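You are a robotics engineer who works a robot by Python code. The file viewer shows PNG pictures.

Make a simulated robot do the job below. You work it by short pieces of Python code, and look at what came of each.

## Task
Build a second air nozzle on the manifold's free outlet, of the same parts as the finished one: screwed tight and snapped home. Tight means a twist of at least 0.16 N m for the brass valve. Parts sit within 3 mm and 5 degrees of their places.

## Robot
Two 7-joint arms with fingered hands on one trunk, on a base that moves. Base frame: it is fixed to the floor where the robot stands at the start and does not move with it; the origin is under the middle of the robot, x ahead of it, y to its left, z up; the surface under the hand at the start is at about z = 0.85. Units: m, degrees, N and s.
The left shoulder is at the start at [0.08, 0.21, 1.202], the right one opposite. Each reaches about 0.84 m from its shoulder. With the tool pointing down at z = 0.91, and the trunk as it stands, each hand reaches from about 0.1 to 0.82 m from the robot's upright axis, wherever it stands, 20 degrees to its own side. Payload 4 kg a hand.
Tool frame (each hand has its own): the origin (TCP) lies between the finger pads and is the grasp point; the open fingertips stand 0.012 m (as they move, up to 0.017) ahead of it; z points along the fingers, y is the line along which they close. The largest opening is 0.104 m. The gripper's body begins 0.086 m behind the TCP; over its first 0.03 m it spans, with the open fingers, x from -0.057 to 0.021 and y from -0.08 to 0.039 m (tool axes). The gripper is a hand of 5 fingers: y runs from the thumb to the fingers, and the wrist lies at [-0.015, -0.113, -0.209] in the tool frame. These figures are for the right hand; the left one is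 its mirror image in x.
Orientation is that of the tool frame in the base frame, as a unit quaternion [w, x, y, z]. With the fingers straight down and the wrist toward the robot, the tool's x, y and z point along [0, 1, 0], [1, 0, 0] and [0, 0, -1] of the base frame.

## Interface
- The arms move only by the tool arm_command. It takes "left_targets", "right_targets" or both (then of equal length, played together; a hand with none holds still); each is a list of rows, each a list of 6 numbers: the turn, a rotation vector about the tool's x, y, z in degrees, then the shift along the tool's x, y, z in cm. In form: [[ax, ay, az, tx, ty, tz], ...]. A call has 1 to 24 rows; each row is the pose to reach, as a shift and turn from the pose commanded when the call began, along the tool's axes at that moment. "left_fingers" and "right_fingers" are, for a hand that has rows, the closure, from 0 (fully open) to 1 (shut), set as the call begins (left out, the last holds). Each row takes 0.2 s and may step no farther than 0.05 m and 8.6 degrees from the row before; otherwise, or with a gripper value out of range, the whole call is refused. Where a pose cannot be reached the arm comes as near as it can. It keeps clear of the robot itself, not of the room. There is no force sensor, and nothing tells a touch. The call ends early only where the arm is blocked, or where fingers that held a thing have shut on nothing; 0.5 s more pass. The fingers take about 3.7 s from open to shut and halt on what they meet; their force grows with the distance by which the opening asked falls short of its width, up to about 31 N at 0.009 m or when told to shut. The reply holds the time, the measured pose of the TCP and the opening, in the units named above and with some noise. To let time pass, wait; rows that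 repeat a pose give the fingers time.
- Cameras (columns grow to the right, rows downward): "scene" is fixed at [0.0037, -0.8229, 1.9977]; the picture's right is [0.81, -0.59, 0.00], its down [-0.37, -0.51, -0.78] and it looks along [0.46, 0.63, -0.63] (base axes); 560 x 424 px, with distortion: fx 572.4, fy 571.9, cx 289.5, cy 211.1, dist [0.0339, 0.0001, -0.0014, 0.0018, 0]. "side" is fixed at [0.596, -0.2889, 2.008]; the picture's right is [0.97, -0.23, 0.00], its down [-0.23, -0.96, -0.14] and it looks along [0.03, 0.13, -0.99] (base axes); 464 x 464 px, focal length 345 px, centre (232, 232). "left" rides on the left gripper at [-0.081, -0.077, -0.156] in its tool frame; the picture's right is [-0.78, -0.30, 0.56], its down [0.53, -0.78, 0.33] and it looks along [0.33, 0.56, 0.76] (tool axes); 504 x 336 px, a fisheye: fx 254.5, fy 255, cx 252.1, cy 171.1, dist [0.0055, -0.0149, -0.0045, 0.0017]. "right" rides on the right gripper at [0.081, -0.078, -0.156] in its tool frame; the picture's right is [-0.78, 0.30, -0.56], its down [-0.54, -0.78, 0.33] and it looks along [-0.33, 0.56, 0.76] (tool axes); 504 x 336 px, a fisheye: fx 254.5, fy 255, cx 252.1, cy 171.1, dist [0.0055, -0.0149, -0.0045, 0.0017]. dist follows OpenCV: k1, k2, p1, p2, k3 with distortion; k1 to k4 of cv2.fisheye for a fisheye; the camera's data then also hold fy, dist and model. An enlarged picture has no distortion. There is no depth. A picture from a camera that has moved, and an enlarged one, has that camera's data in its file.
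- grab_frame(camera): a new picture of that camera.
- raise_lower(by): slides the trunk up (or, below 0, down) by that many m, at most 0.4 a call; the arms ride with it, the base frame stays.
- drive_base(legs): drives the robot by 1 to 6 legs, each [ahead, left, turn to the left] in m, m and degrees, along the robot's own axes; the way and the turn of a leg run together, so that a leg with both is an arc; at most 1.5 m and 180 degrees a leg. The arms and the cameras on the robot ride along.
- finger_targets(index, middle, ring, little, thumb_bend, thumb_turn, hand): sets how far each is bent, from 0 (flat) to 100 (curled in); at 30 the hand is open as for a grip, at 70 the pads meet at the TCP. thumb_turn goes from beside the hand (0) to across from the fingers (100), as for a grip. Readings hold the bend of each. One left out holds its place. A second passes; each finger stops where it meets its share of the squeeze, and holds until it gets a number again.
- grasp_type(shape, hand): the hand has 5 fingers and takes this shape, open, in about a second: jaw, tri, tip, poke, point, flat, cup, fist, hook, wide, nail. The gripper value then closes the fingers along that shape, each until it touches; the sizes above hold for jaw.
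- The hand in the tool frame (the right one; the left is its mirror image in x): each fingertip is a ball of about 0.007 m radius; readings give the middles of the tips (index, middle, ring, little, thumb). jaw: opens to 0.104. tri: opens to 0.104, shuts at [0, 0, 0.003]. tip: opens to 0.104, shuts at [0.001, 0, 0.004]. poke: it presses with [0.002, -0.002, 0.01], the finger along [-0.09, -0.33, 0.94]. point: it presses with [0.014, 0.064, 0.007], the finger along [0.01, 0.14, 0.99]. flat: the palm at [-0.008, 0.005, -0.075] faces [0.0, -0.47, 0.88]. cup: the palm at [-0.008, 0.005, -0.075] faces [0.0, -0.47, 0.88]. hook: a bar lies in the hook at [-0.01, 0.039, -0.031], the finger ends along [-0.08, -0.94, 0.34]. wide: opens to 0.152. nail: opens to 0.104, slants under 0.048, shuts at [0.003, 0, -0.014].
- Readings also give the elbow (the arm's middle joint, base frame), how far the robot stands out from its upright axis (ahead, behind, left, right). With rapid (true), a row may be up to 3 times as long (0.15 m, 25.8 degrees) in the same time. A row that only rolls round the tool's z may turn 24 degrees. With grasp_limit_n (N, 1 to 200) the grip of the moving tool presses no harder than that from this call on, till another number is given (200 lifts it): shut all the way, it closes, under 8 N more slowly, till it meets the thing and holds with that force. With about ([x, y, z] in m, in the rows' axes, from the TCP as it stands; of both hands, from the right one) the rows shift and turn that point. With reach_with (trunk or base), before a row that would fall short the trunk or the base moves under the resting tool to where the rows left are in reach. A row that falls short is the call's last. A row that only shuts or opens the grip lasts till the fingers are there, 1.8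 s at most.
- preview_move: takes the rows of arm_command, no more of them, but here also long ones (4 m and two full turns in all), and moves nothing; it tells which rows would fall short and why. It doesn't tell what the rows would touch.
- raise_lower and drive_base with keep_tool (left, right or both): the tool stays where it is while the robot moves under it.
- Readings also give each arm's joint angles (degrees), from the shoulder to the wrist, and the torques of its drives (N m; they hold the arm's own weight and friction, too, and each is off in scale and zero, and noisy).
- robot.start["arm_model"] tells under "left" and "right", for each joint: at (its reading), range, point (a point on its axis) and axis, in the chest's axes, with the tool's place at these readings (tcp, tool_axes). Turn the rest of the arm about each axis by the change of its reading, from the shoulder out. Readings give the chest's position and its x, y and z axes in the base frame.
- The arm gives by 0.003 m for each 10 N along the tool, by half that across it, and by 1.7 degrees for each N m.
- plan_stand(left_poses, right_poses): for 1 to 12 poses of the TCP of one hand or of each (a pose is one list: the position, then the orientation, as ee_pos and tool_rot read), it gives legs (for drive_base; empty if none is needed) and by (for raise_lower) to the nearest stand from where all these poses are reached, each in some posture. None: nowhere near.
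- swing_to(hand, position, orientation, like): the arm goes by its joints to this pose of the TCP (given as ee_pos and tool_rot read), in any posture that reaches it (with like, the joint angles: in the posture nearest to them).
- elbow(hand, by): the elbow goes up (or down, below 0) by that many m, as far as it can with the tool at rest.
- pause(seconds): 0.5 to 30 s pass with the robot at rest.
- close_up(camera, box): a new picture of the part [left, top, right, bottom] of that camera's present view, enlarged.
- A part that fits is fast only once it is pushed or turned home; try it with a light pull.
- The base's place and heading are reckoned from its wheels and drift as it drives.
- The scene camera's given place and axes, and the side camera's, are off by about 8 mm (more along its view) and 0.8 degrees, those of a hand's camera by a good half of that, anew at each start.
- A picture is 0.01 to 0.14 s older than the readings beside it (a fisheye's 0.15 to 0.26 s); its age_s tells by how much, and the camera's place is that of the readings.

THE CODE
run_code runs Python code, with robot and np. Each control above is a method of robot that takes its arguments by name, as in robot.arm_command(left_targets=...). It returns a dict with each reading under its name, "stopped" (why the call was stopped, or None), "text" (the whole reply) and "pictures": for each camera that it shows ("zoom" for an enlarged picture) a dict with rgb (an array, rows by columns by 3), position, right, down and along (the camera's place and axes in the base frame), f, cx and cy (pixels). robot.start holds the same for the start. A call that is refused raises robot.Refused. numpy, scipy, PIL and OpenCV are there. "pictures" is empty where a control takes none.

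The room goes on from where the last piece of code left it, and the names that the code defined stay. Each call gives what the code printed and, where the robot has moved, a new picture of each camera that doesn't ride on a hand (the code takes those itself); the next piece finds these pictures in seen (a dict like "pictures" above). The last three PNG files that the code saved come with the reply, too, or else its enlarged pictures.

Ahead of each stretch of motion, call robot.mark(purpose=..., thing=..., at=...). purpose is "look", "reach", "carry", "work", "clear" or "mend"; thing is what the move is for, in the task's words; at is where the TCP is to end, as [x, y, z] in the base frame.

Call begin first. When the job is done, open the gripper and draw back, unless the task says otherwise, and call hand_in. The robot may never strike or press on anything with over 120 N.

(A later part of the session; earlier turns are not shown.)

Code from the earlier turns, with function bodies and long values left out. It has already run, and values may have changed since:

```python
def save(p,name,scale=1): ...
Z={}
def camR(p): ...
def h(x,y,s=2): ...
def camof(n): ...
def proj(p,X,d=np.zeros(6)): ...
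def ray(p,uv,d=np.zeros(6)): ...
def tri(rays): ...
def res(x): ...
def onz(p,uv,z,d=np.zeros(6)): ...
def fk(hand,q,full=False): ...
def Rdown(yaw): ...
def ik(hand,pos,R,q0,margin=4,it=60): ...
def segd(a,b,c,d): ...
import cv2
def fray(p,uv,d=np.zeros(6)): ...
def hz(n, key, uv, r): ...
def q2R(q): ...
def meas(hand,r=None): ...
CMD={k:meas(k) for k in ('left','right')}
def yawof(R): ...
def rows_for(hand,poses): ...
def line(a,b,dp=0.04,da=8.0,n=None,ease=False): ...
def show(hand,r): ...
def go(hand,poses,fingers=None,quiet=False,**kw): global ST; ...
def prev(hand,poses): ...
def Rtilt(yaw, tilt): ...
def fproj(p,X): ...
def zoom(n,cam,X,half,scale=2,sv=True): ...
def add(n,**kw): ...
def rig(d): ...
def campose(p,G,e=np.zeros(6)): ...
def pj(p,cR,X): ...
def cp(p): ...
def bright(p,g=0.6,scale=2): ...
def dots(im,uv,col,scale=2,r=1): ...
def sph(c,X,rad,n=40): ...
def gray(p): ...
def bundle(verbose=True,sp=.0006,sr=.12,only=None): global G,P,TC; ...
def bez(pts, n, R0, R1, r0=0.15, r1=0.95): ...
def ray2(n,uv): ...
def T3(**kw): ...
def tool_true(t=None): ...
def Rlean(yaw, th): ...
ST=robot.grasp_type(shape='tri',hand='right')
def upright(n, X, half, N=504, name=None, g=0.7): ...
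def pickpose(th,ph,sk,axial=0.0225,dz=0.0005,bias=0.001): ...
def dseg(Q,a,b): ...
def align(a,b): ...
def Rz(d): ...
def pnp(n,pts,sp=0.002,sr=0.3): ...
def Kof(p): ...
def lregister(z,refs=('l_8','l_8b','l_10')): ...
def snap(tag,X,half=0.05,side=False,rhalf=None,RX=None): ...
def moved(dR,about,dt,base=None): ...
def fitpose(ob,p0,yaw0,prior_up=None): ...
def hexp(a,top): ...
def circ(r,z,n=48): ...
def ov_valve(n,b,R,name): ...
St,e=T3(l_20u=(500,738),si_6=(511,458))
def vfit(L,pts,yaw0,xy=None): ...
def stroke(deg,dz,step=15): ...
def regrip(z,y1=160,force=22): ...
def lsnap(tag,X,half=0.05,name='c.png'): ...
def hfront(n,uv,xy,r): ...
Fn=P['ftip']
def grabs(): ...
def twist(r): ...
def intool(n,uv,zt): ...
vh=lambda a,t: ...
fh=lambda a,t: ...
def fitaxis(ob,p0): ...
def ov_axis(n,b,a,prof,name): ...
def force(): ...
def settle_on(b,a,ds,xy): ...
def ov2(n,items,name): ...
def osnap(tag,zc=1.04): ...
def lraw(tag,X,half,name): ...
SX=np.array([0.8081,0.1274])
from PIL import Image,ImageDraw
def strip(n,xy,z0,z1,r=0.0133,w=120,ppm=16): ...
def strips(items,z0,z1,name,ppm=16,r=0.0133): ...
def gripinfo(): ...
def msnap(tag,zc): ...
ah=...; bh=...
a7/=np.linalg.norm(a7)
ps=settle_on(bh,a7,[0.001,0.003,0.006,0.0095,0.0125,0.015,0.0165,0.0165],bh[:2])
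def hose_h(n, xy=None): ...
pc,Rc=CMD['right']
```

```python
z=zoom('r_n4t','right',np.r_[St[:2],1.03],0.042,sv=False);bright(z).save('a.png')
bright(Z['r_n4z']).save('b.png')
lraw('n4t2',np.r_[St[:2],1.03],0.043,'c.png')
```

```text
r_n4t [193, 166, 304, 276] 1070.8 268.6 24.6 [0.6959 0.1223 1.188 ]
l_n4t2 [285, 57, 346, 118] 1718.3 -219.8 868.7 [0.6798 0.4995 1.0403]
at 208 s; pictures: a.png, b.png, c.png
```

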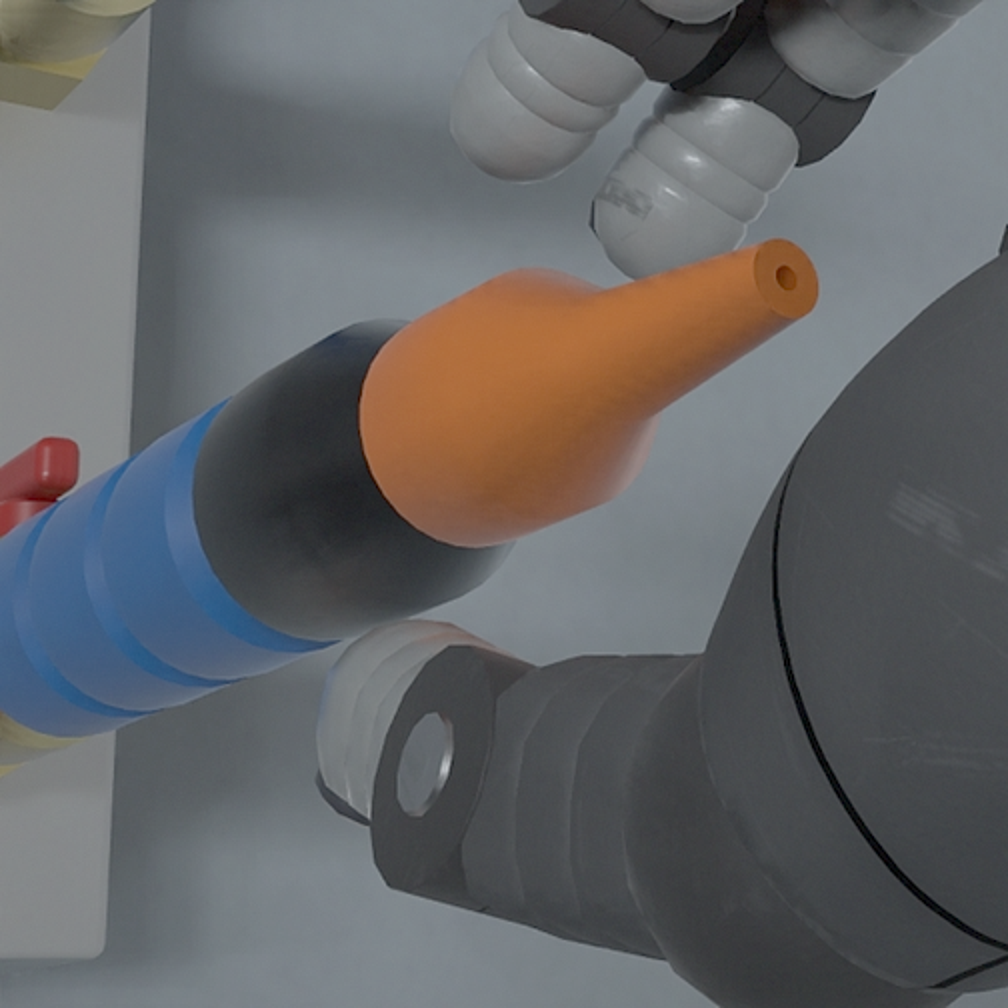

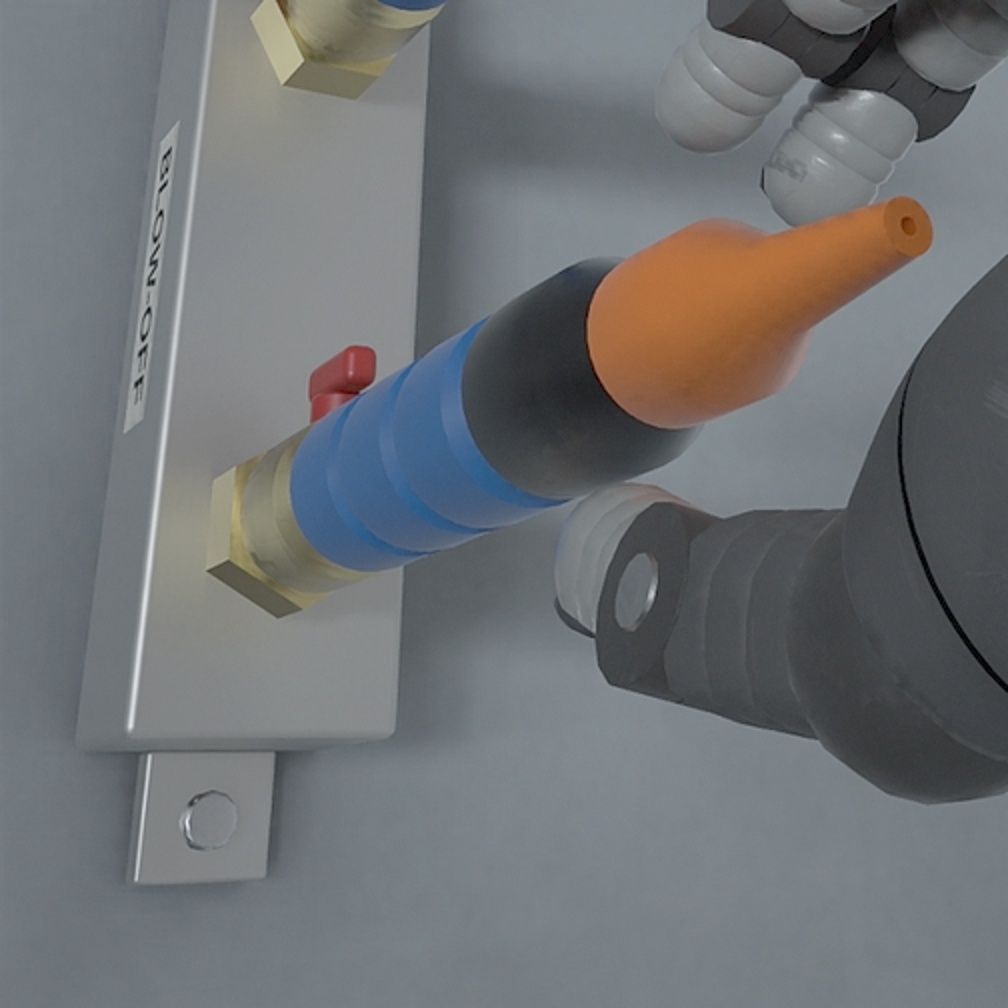

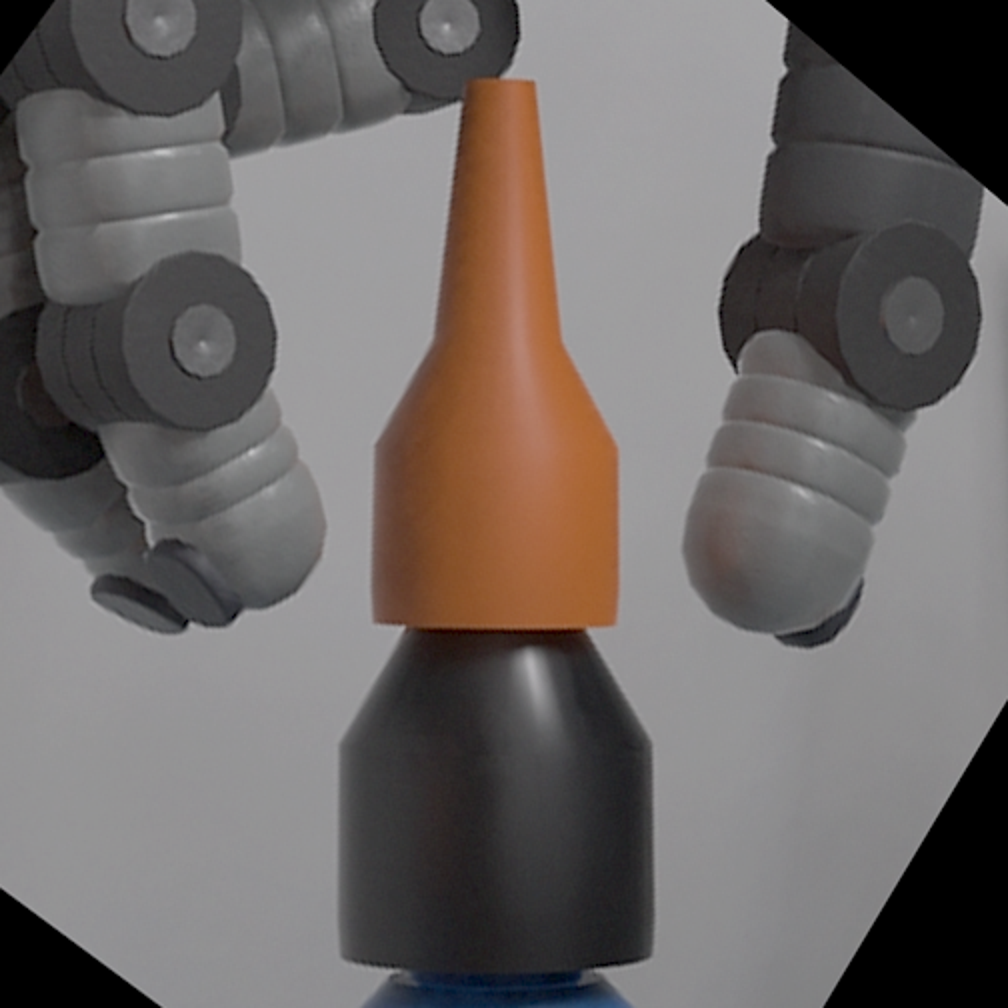

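```python
pc,Rc=CMD['right']
g=np.array([0.8065,0.1275,1.0392])
robot.mark(purpose="work",thing="pointed orange tip",at=[float(v) for v in g+[0,0,0.004]])
r=go('right',[(pc+(g-pc)*u,Rc) for u in (0.4,0.8,1,1,1,1,1,1,1,1)],fingers=1.0,grasp_limit_n=2);force()
msnap('n5',0.975);print(hose_h('l_n5v'))
lraw('n5t',np.r_[St[:2],1.035],0.043,'b.png')
```

```text
t=210.2 right pos [0.8086 0.1263 1.0391] err_mm [ 2.1 -1.2 -0.1] rot_err [-0.19 -0.21 -0.06] yaw 44.9 open 0.014 stopped None
   q [46.4, 94.2, -84.0, 108.7, 84.3, -55.9, 21.9] tau [-0.73, 9.17, 6.11, -0.11, -0.26, 1.27, -0.01] chest z 1.2028
force by hand [-0.1  0.4  0.7]
l_n5 [268, 47, 395, 174] 794.9 -49.7 486.6 [0.6798 0.4994 1.0403]
l_n5v [325, 113, 379, 168] 1880.1 -546.8 501.9 [0.6798 0.4994 1.0403]
r_n5z [152, 165, 285, 299] 828.6 382.3 20.7 [0.6961 0.12   1.1952]
centre [1.3 0.5] d 17.0 [64.0, 65.0, 97.0, 98.0, 65.0, 100.0]
(np.float64(8.03), np.float64(29.04))
l_n5t [283, 54, 344, 115] 1709.2 -203.7 888.0 [0.6798 0.4994 1.0403]
at 210 s; pictures: scene, side, a.png, c.png, b.png
```

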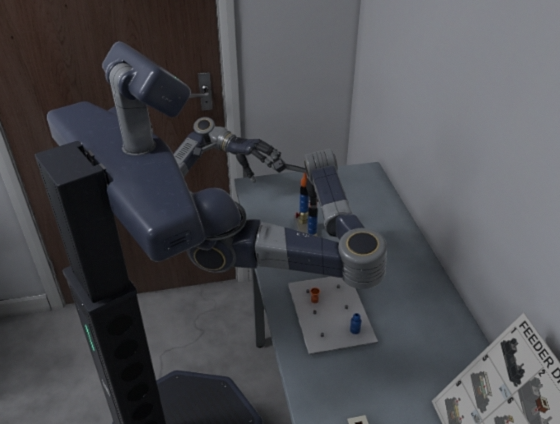

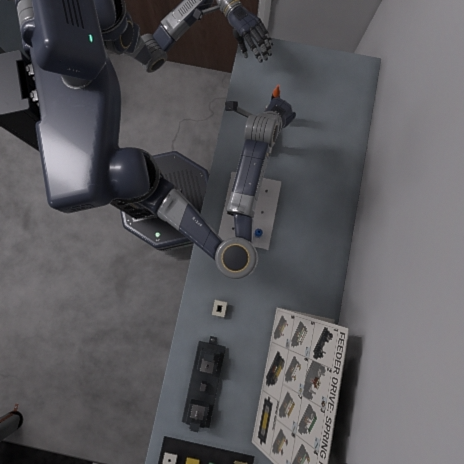

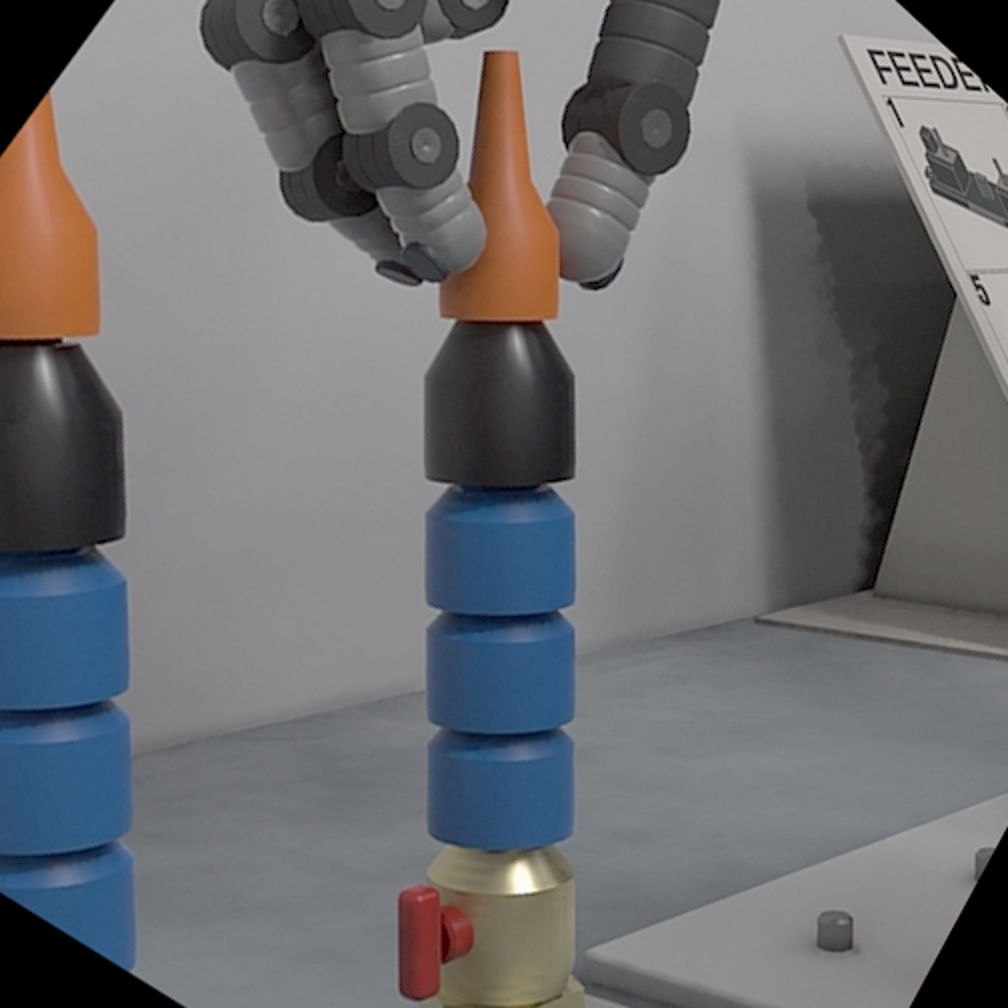

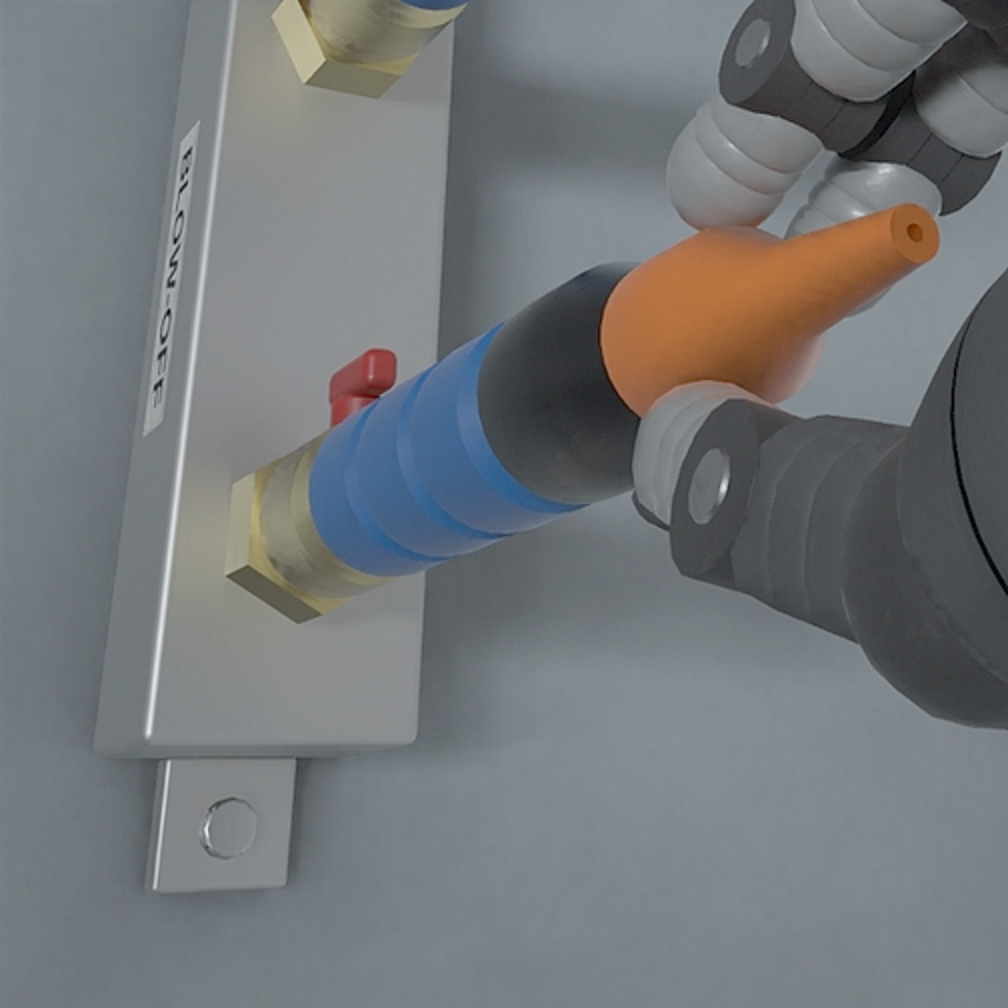

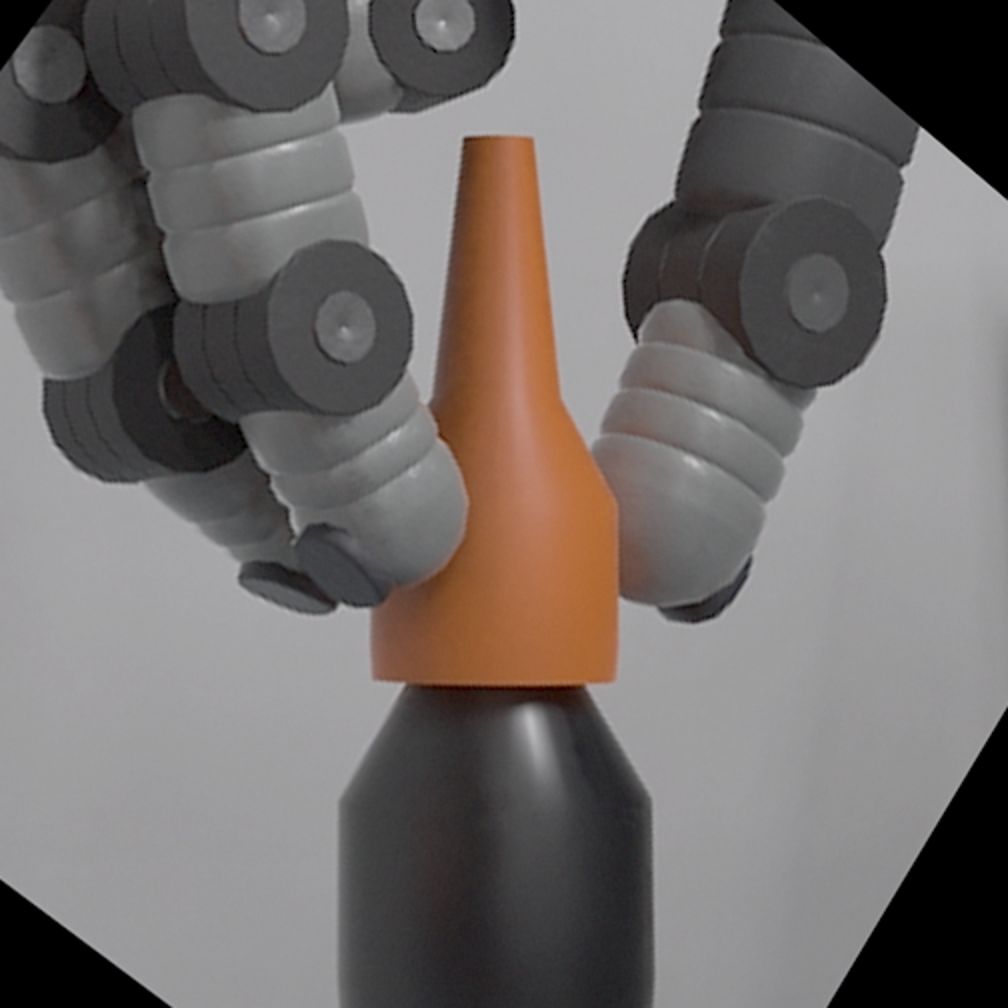

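```python
pc,Rc=CMD['right'];TAU0=np.array(ST['right_joint torques'])
r=go('right',[(pc+[0,0,d],Rc) for d in (0.001,0.002,0.003,0.003)]);force()
msnap('n6',0.975);print(hose_h('l_n6v'))
lraw('n6t',np.r_[St[:2],1.035],0.043,'b.png')
```

```text
t=211.1 right pos [0.8064 0.1266 1.0416] err_mm [-0.1 -0.9 -0.6] rot_err [-0.19 -0.21 -0.06] yaw 44.9 open 0.0137 stopped None
   q [46.5, 94.4, -83.6, 108.8, 84.7, -56.2, 21.8] tau [-0.81, 9.74, 6.17, -0.29, -0.2, 1.22, -0.05] chest z 1.2029
force by hand [-0.4 -0.6  0.7]
l_n6 [269, 47, 396, 174] 792.3 -52.9 486.2 [0.6798 0.4995 1.0404]
l_n6v [325, 113, 379, 168] 1880.1 -546.8 501.9 [0.6798 0.4995 1.0404]
r_n6z [150, 167, 282, 299] 837.8 393.7 14.0 [0.6966 0.1202 1.1988]
centre [1.3 0.5] d 17.0 [64.0, 65.0, 97.0, 98.0, 65.0, 100.0]
(np.float64(8.04), np.float64(29.07))
l_n6t [283, 54, 344, 115] 1709.2 -203.7 888.0 [0.6798 0.4995 1.0404]
at 211 s; pictures: scene, side, a.png, c.png, b.png
```

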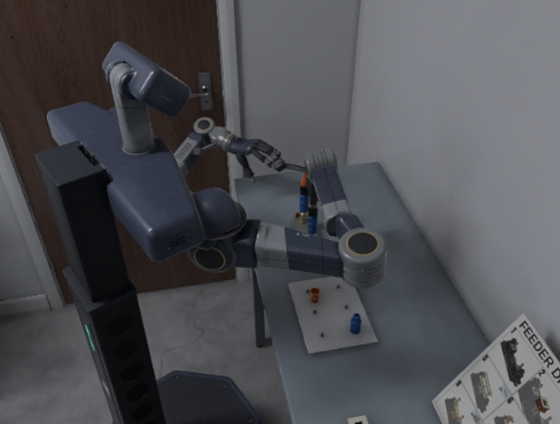

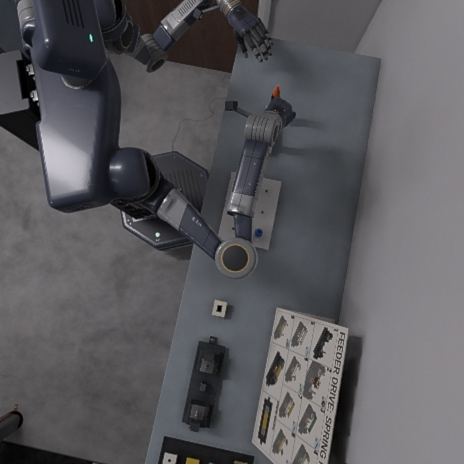

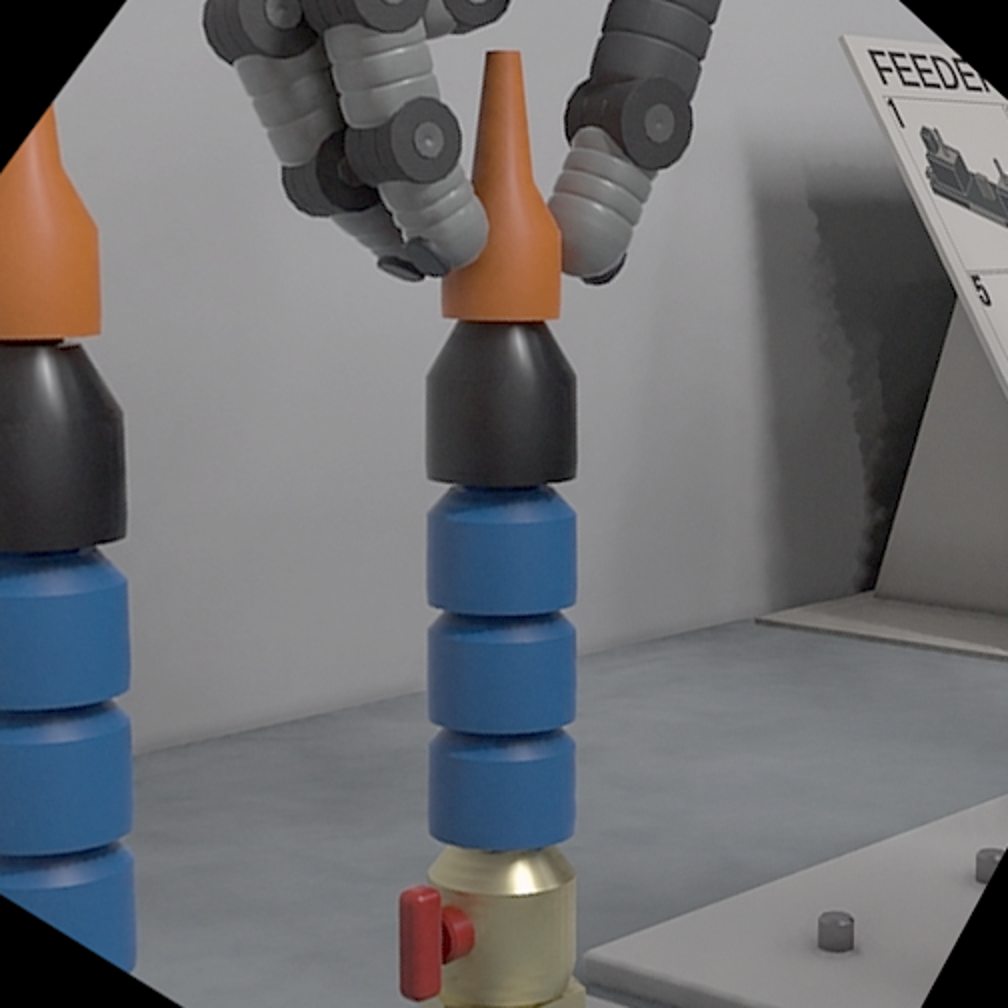

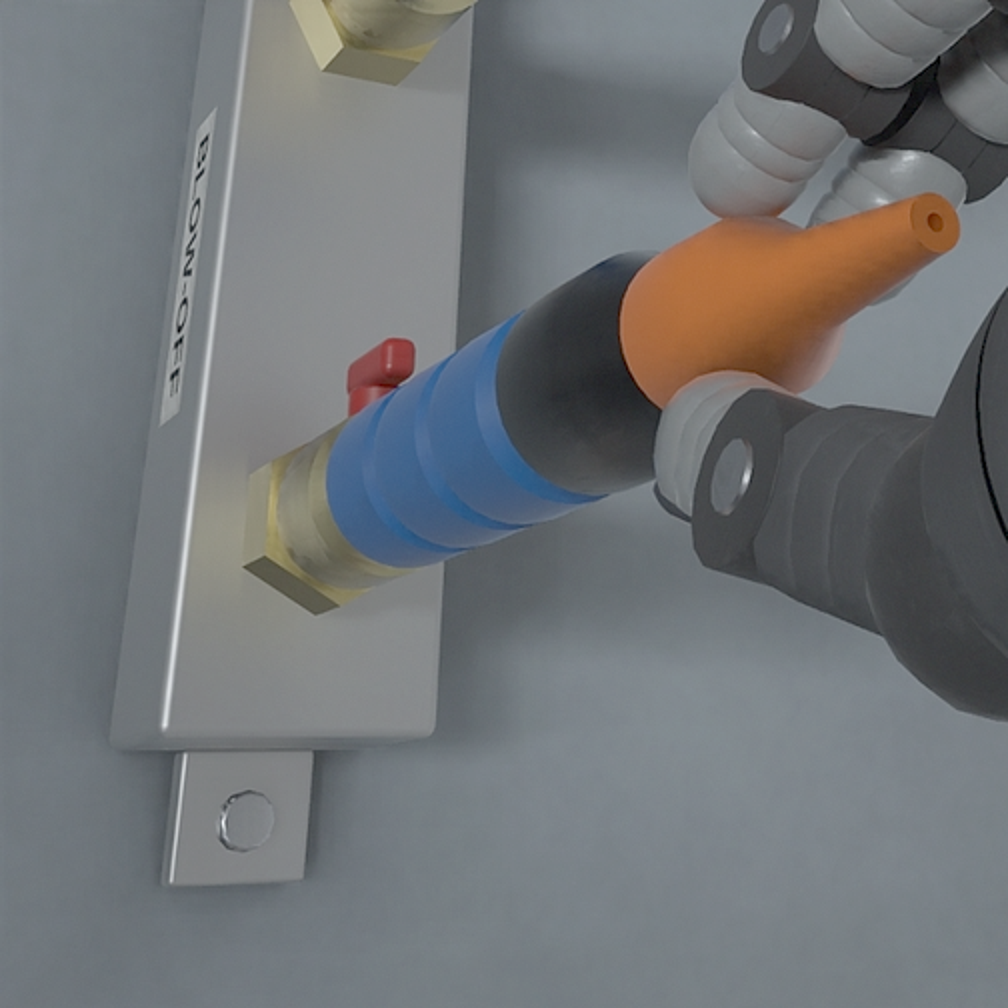

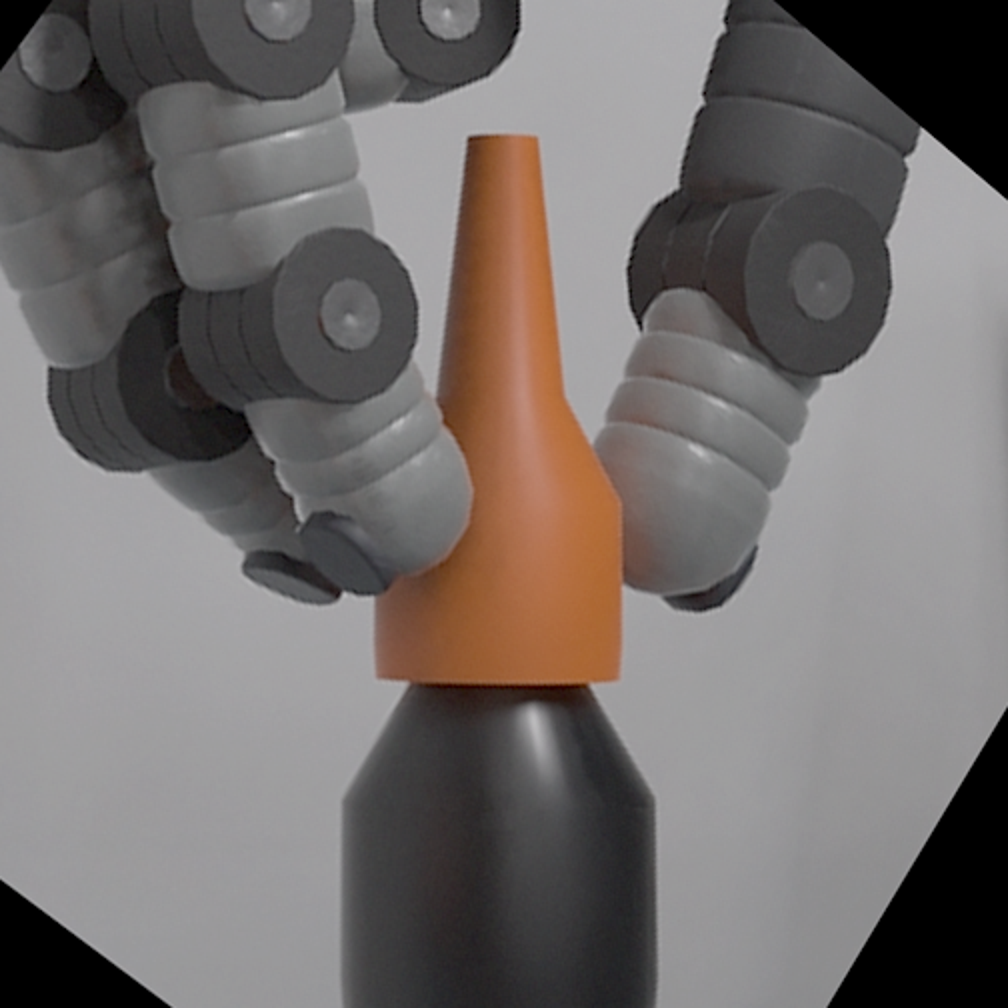

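```python
pc,Rc=CMD['right']
r=go('right',[(pc+[0,0,d],Rc) for d in (0.0013,0.0025,0.0025)]);force()
msnap('n7',0.975);print(hose_h('l_n7v'))
lraw('n7t',np.r_[St[:2],1.035],0.043,'b.png')
```

```text
t=211.8 right pos [0.8066 0.1267 1.043 ] err_mm [ 0.1 -0.8 -1.7] rot_err [-0.19 -0.21 -0.06] yaw 44.9 open 0.0137 stopped None
   q [46.5, 94.7, -83.1, 108.7, 85.1, -56.5, 21.8] tau [-0.76, 9.49, 6.16, -0.06, -0.24, 1.1, -0.12] chest z 1.2029
force by hand [-0.4 -1.   0.2]
l_n7 [268, 47, 395, 174] 794.9 -49.7 486.6 [0.6797 0.4994 1.0402]
l_n7v [325, 113, 379, 168] 1880.1 -546.8 501.9 [0.6797 0.4994 1.0402]
r_n7z [151, 167, 282, 298] 846.5 392.8 14.2 [0.6956 0.1195 1.2004]
centre [-0.5  0.4] d 15.0 [66.0, 66.0, 98.0, 98.0, 65.0, 100.0]
(np.float64(8.0), np.float64(29.02))
l_n7t [283, 54, 344, 115] 1709.2 -203.7 888.0 [0.6797 0.4994 1.0402]
at 212 s; pictures: scene, side, a.png, c.png, b.png
```

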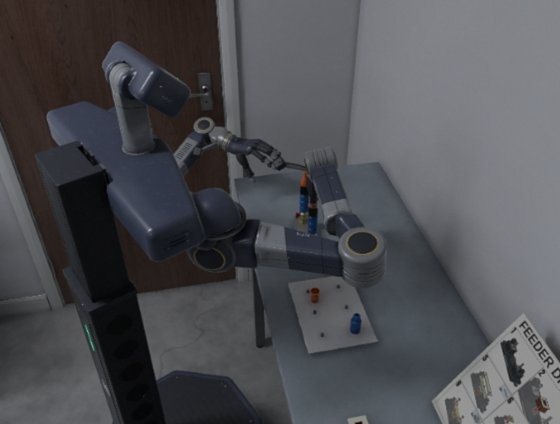

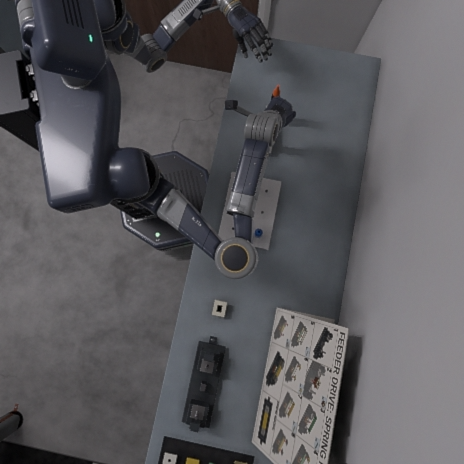

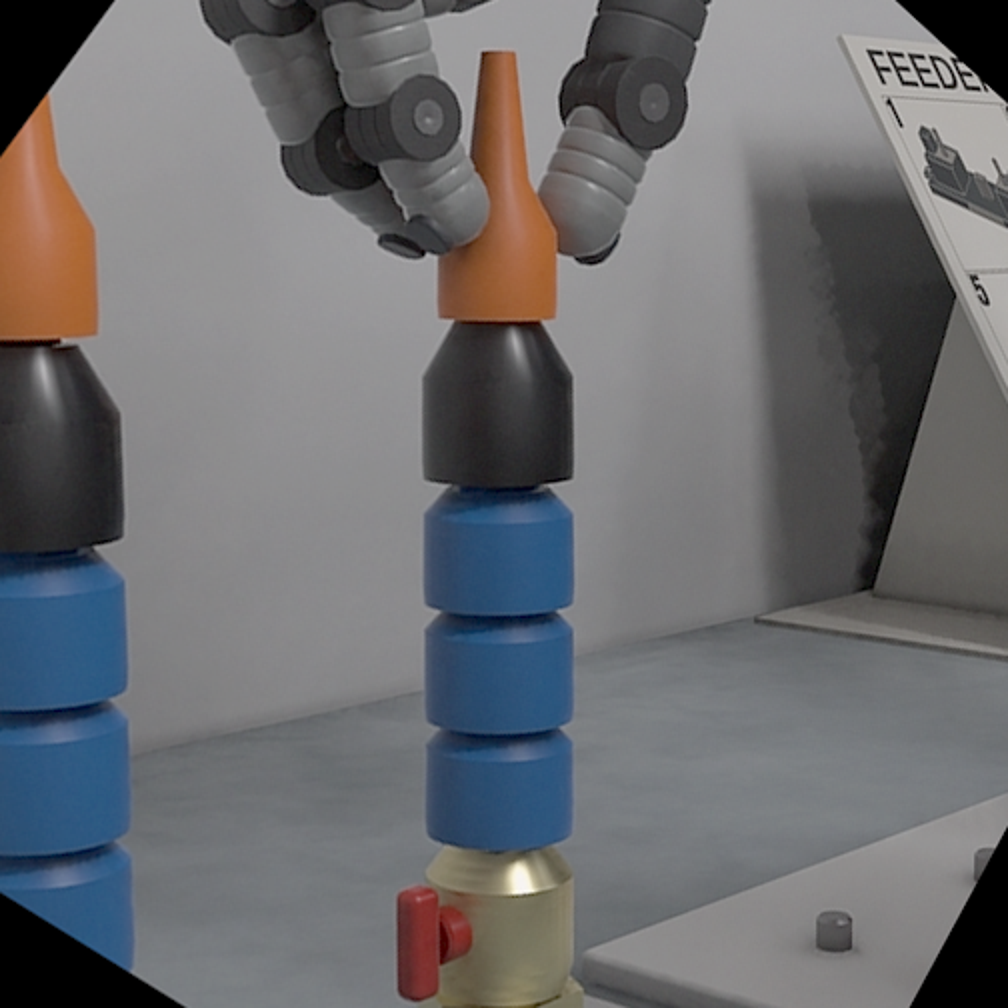

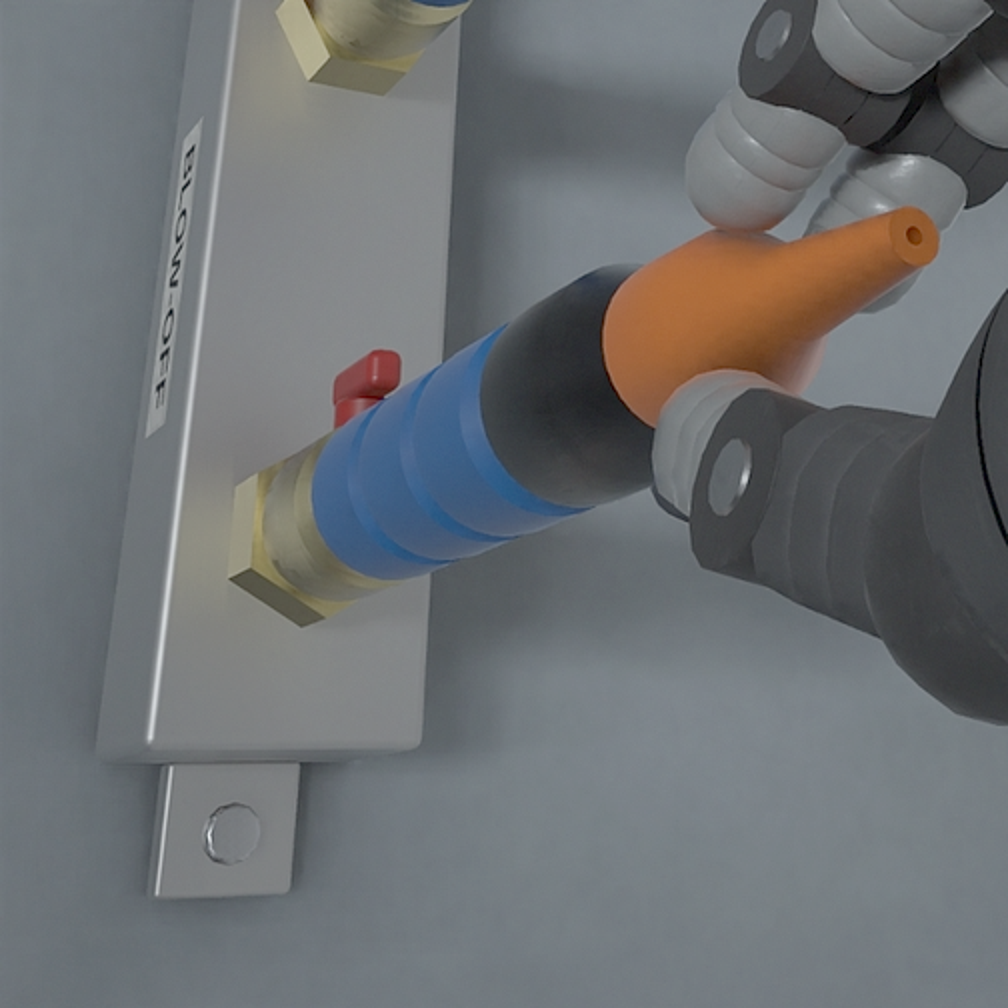

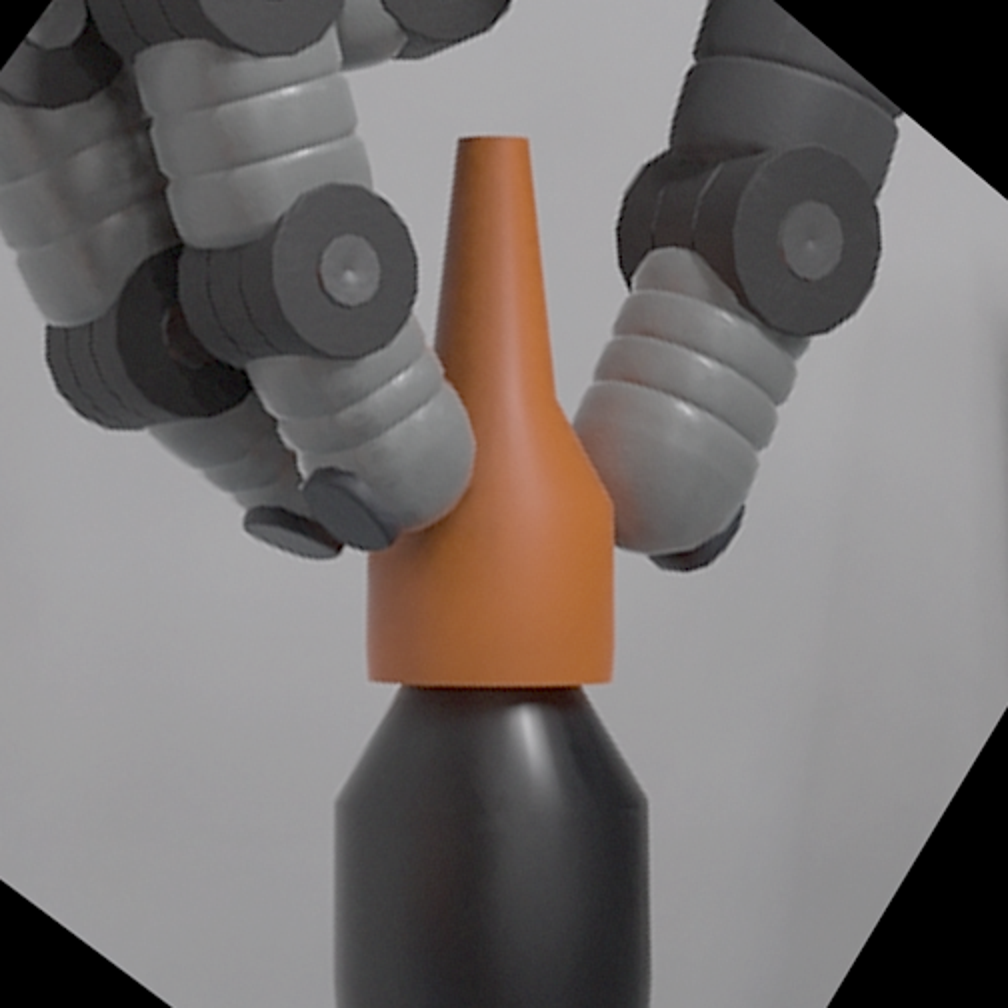

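```python
def edges(n,rows,x0=250,x1=760):
    im=Z[n]['rgb'].astype(float);out=[]
    for (y0,y1) in rows:
        cs=[];ys=[]
        for y in range(y0//2,y1//2):
            l=im[y,:,2];g=np.gradient(np.convolve(l,[.25,.5,.25],'same'));c=247
            def sub(i,s):
                w=(s*g[i-3:i+4]).clip(0);return (np.arange(i-3,i+4)*w).sum()/w.sum()
            a=x0//2+np.argmin(g[x0//2:c-12]);b=c+14+np.argmax(g[c+14:x1//2])
            cs.append(sub(a,-1)+sub(b,1));ys.append(2*y)
        out.append((np.mean(ys),np.median(cs)))
    return np.array(out)
for n,dy in (('l_m7tu',-16),('l_n4tu',0),('l_n4t2u',-58),('l_fcu',-8)):
    e=np.vstack([edges(n,[(215+dy,260+dy),(330+dy,390+dy)],420,580),edges(n,[(520+dy,670+dy)],350,640),edges(n,[(815+dy,870+dy),(945+dy,1000+dy)],320,680)])
    print(n,e.round(1).tolist())
pc,Rc=CMD['right']
end=np.array([0.70,-0.02,1.16])
pth=[(pc,Rc),(pc+[0,0,0.001],Rc)]+bez([pc+[0,0,0.001],pc+[0,0,0.04],pc+[0,0,0.085],pc+[0,0,0.125],end],14,Rc,Rdown(45),r0=0.4,r1=1.0)
for p,R in pth: print(np.round(p,4))
print(prev('right',pth)['text'][:30])
```

```text
l_m7tu [[220.0, 490.6], [343.0, 491.3], [578.0, 492.3], [825.0, 493.0], [955.0, 493.4]]
l_n4tu [[236.0, 498.2], [359.0, 497.1], [594.0, 495.0], [841.0, 495.1], [971.0, 495.7]]
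l_n4t2u [[178.0, 498.0], [301.0, 497.0], [536.0, 494.9], [783.0, 495.0], [913.0, 495.6]]
l_fcu [[228.0, 498.8], [351.0, 499.1], [586.0, 499.6], [833.0, 500.4], [963.0, 501.1]]
[0.8065 0.1275 1.0447]
[0.8065 0.1275 1.0457]
[0.8065 0.1275 1.0502]
[0.8065 0.1275 1.0579]
[0.8065 0.1274 1.0685]
[0.8062 0.1272 1.0812]
[0.8055 0.1262 1.0956]
[0.8037 0.1236 1.1105]
[0.7998 0.1183 1.1251]
[0.7929 0.1087 1.1381]
[0.7821 0.0937 1.1486]
[0.7671 0.0729 1.1559]
[0.7488 0.0476 1.16  ]
[0.7293 0.0206 1.1613]
[ 0.7117 -0.0037  1.1609]
[ 0.7  -0.02  1.16]
every row is in reach
right fingertips at the last pose, as now bent (base frame): [[0.703, -0.005, 1.155], [0.715, -0.017, 1.156], [0.712, -0.042, 1.218], [0.72, -0.05, 1.224], [0.689, -0.03, 1.156]]
every row is in reach
right fi
at 212 s; pictures: scene, side
```

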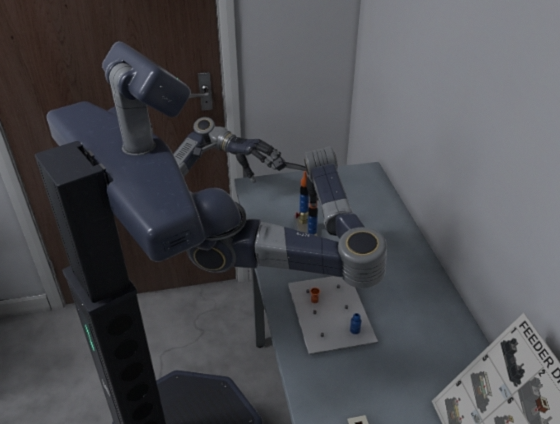

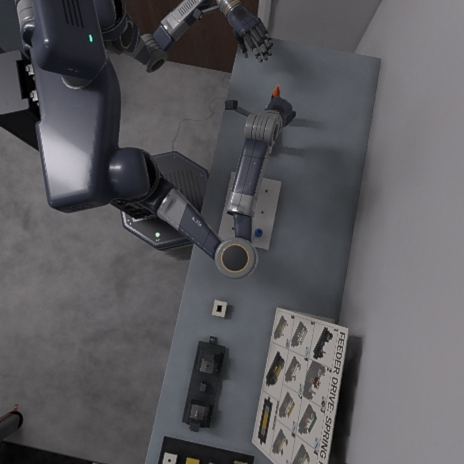

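```python
from scipy.ndimage import gaussian_filter1d as gf
def flat(n,xy,z0,z1,ppm=10,hw=0.022):
    p=Z[n];cR=cp(p);d=xy[:2]-cR[0][:2];d/=np.linalg.norm(d);rt=np.array([d[1],-d[0],0])
    zs=z1-np.arange(int((z1-z0)*1000*ppm))/ppm/1000;us=-hw+np.arange(int(2*hw*1000*ppm))/ppm/1000
    U,Zz=np.meshgrid(us,zs);X=np.r_[xy[:2],0]+U[...,None]*rt+Zz[...,None]*[0,0,1.]
    uv=pj(p,cR,X.reshape(-1,3)).reshape(len(zs),len(us),2).astype('float32')
    return cv2.remap(np.asarray(p['rgb']).astype('float32'),uv[...,0],uv[...,1],cv2.INTER_CUBIC),zs,us
def sub(g,i,k=5):
    w=g[i-k:i+k+1].clip(0)**2;return (np.arange(i-k,i+k+1)*w).sum()/w.sum()
def centre(im,zs,za,zb,r,c0,ch):
    m=(zs>za)&(zs<zb);l=im[m][:,:,ch].mean(0);g=gf(l,1.5,order=1);r*=10;c=int(220+c0*10)
    a=int(c-r-22);a+=np.argmax(-g[a:a+44]);b=int(c+r-22);b+=np.argmax(g[b:b+44])
    A,B=sub(-g,a),sub(g,b);return (A+B)/20-22,(B-A)/20
def stackmeas(n,xy=None,hb=None):
    xy=SX if xy is None else xy
    im,zs,us=flat(n,xy,0.89,1.13)
    o=(im[...,0]-im[...,2])[:,170:270].max(1);g=gf(o,1.5,order=1);i=np.argmax(o>0.45*np.percentile(o,90));i+=np.argmax(g[i-8:i+8])-8;top=1.13-sub(g,i)/1e4
    c0=np.average(us[150:290],weights=(im[i+10:i+30,150:290,0]-im[i+10:i+30,150:290,2]-15).clip(0).mean(0))*1000
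    b=top-0.1393-(0.001 if xy is Fn else 0);out={}
    for nm,za,zb,r,ch in (('sp',0.128,0.132,4,2),('b2',0.077,0.081,13.4,2),('b1',0.066,0.070,13.4,2),('h3',0.047,0.056,13.4,0),('h1',0.004,0.013,13.4,0)):
        out[nm]=centre(im,zs,b+za,b+zb,r,c0*(za/0.139),ch)[0]
    hs=(out['h3']-out['h1'])/43;pred=lambda z:out['h1']+hs*(z-8.5)
    # axial: lower edge of the black's front face against the tip's top and the hose's lower edge
    print(n,'top %.4f'%top,'hose c %.2f tilt %.2f'%(out['h1'],np.degrees(hs)),'black dev %.2f %.2f'%(out['b1']-pred(68),out['b2']-pred(79)),'spout dev %.2f'%(out['sp']-pred(130)))
for n in ('l_o5w','l_m1','l_m3','l_m4','l_m5','l_m6','l_m7','l_m8','l_m9','l_n1','l_n2','l_n3','l_n4','l_n5','l_n6','l_n7'):
    try: stackmeas(n)
    except Exception as e: print(n,e)
stackmeas('l_o5w',Fn)
tl=[]
for n,xy,dz in (('l_fc',Fn,0),('l_o3',SX,0),('l_o4',SX,0),('l_o5',SX,0.0027),('l_m1t',SX,0.0225),('l_m7t',SX,0.0012),('l_n4t',SX,0),('l_n6t',SX,0)):
    im,zs,us=flat(n,xy,1.006+dz,1.031+dz,ppm=16,hw=0.0156);t=Image.fromarray((255*(im.clip(0,255)/255)**0.5).astype('uint8'));ImageDraw.Draw(t).text((3,3),n,fill='yellow');tl.append(np.array(t))
Image.fromarray(np.vstack([np.hstack(tl[:2]),np.hstack(tl[2:4])])).save('a.png');Image.fromarray(np.vstack([np.hstack(tl[4:6]),np.hstack(tl[6:8])])).save('b.png')
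```

```text
l_o5w top 1.0688 hose c 0.26 tilt -1.40 black dev -0.02 -0.01 spout dev -0.07
l_m1 top 1.0894 hose c -0.67 tilt 1.56 black dev 0.03 0.03 spout dev 0.03
l_m3 top 1.0704 hose c 0.27 tilt -0.51 black dev -0.02 -0.04 spout dev 0.00
l_m4 top 1.0663 hose c -0.66 tilt -0.18 black dev -0.02 -0.03 spout dev 0.26
l_m5 top 1.0679 hose c 0.32 tilt 0.09 black dev -0.01 -0.02 spout dev -0.05
l_m6 top 1.0696 hose c -0.38 tilt -0.06 black dev -0.03 -0.03 spout dev -0.01
l_m7 top 1.0678 hose c -0.21 tilt -0.14 black dev -0.00 0.00 spout dev -0.07
l_m8 top 1.0680 hose c 0.25 tilt -0.84 black dev -0.04 -0.03 spout dev -0.14
l_m9 top 1.1179 hose c -1.73 tilt 0.26 black dev -0.03 -0.02 spout dev -0.11
l_n1 top 1.0840 hose c -0.14 tilt 0.16 black dev -0.02 -0.02 spout dev -0.08
l_n2 top 1.0676 hose c 0.04 tilt 0.16 black dev -0.03 -0.03 spout dev -0.12
l_n3 top 1.0663 hose c -0.71 tilt -0.18 black dev -0.05 -0.06 spout dev 0.15
l_n4 top 1.0663 hose c -0.07 tilt -0.10 black dev -0.03 -0.03 spout dev 0.30
l_n5 top 1.0665 hose c -0.07 tilt -0.13 black dev -0.04 -0.06 spout dev 0.22
l_n6 top 1.0665 hose c 0.15 tilt -0.07 black dev -0.02 -0.04 spout dev 0.27
l_n7 top 1.0664 hose c -0.33 tilt -0.16 black dev -0.05 -0.08 spout dev 0.13
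l_o5w top 1.0675 hose c -0.01 tilt 0.00 black dev -0.06 -0.11 spout dev -0.28
at 212 s; pictures: a.png, b.png
```

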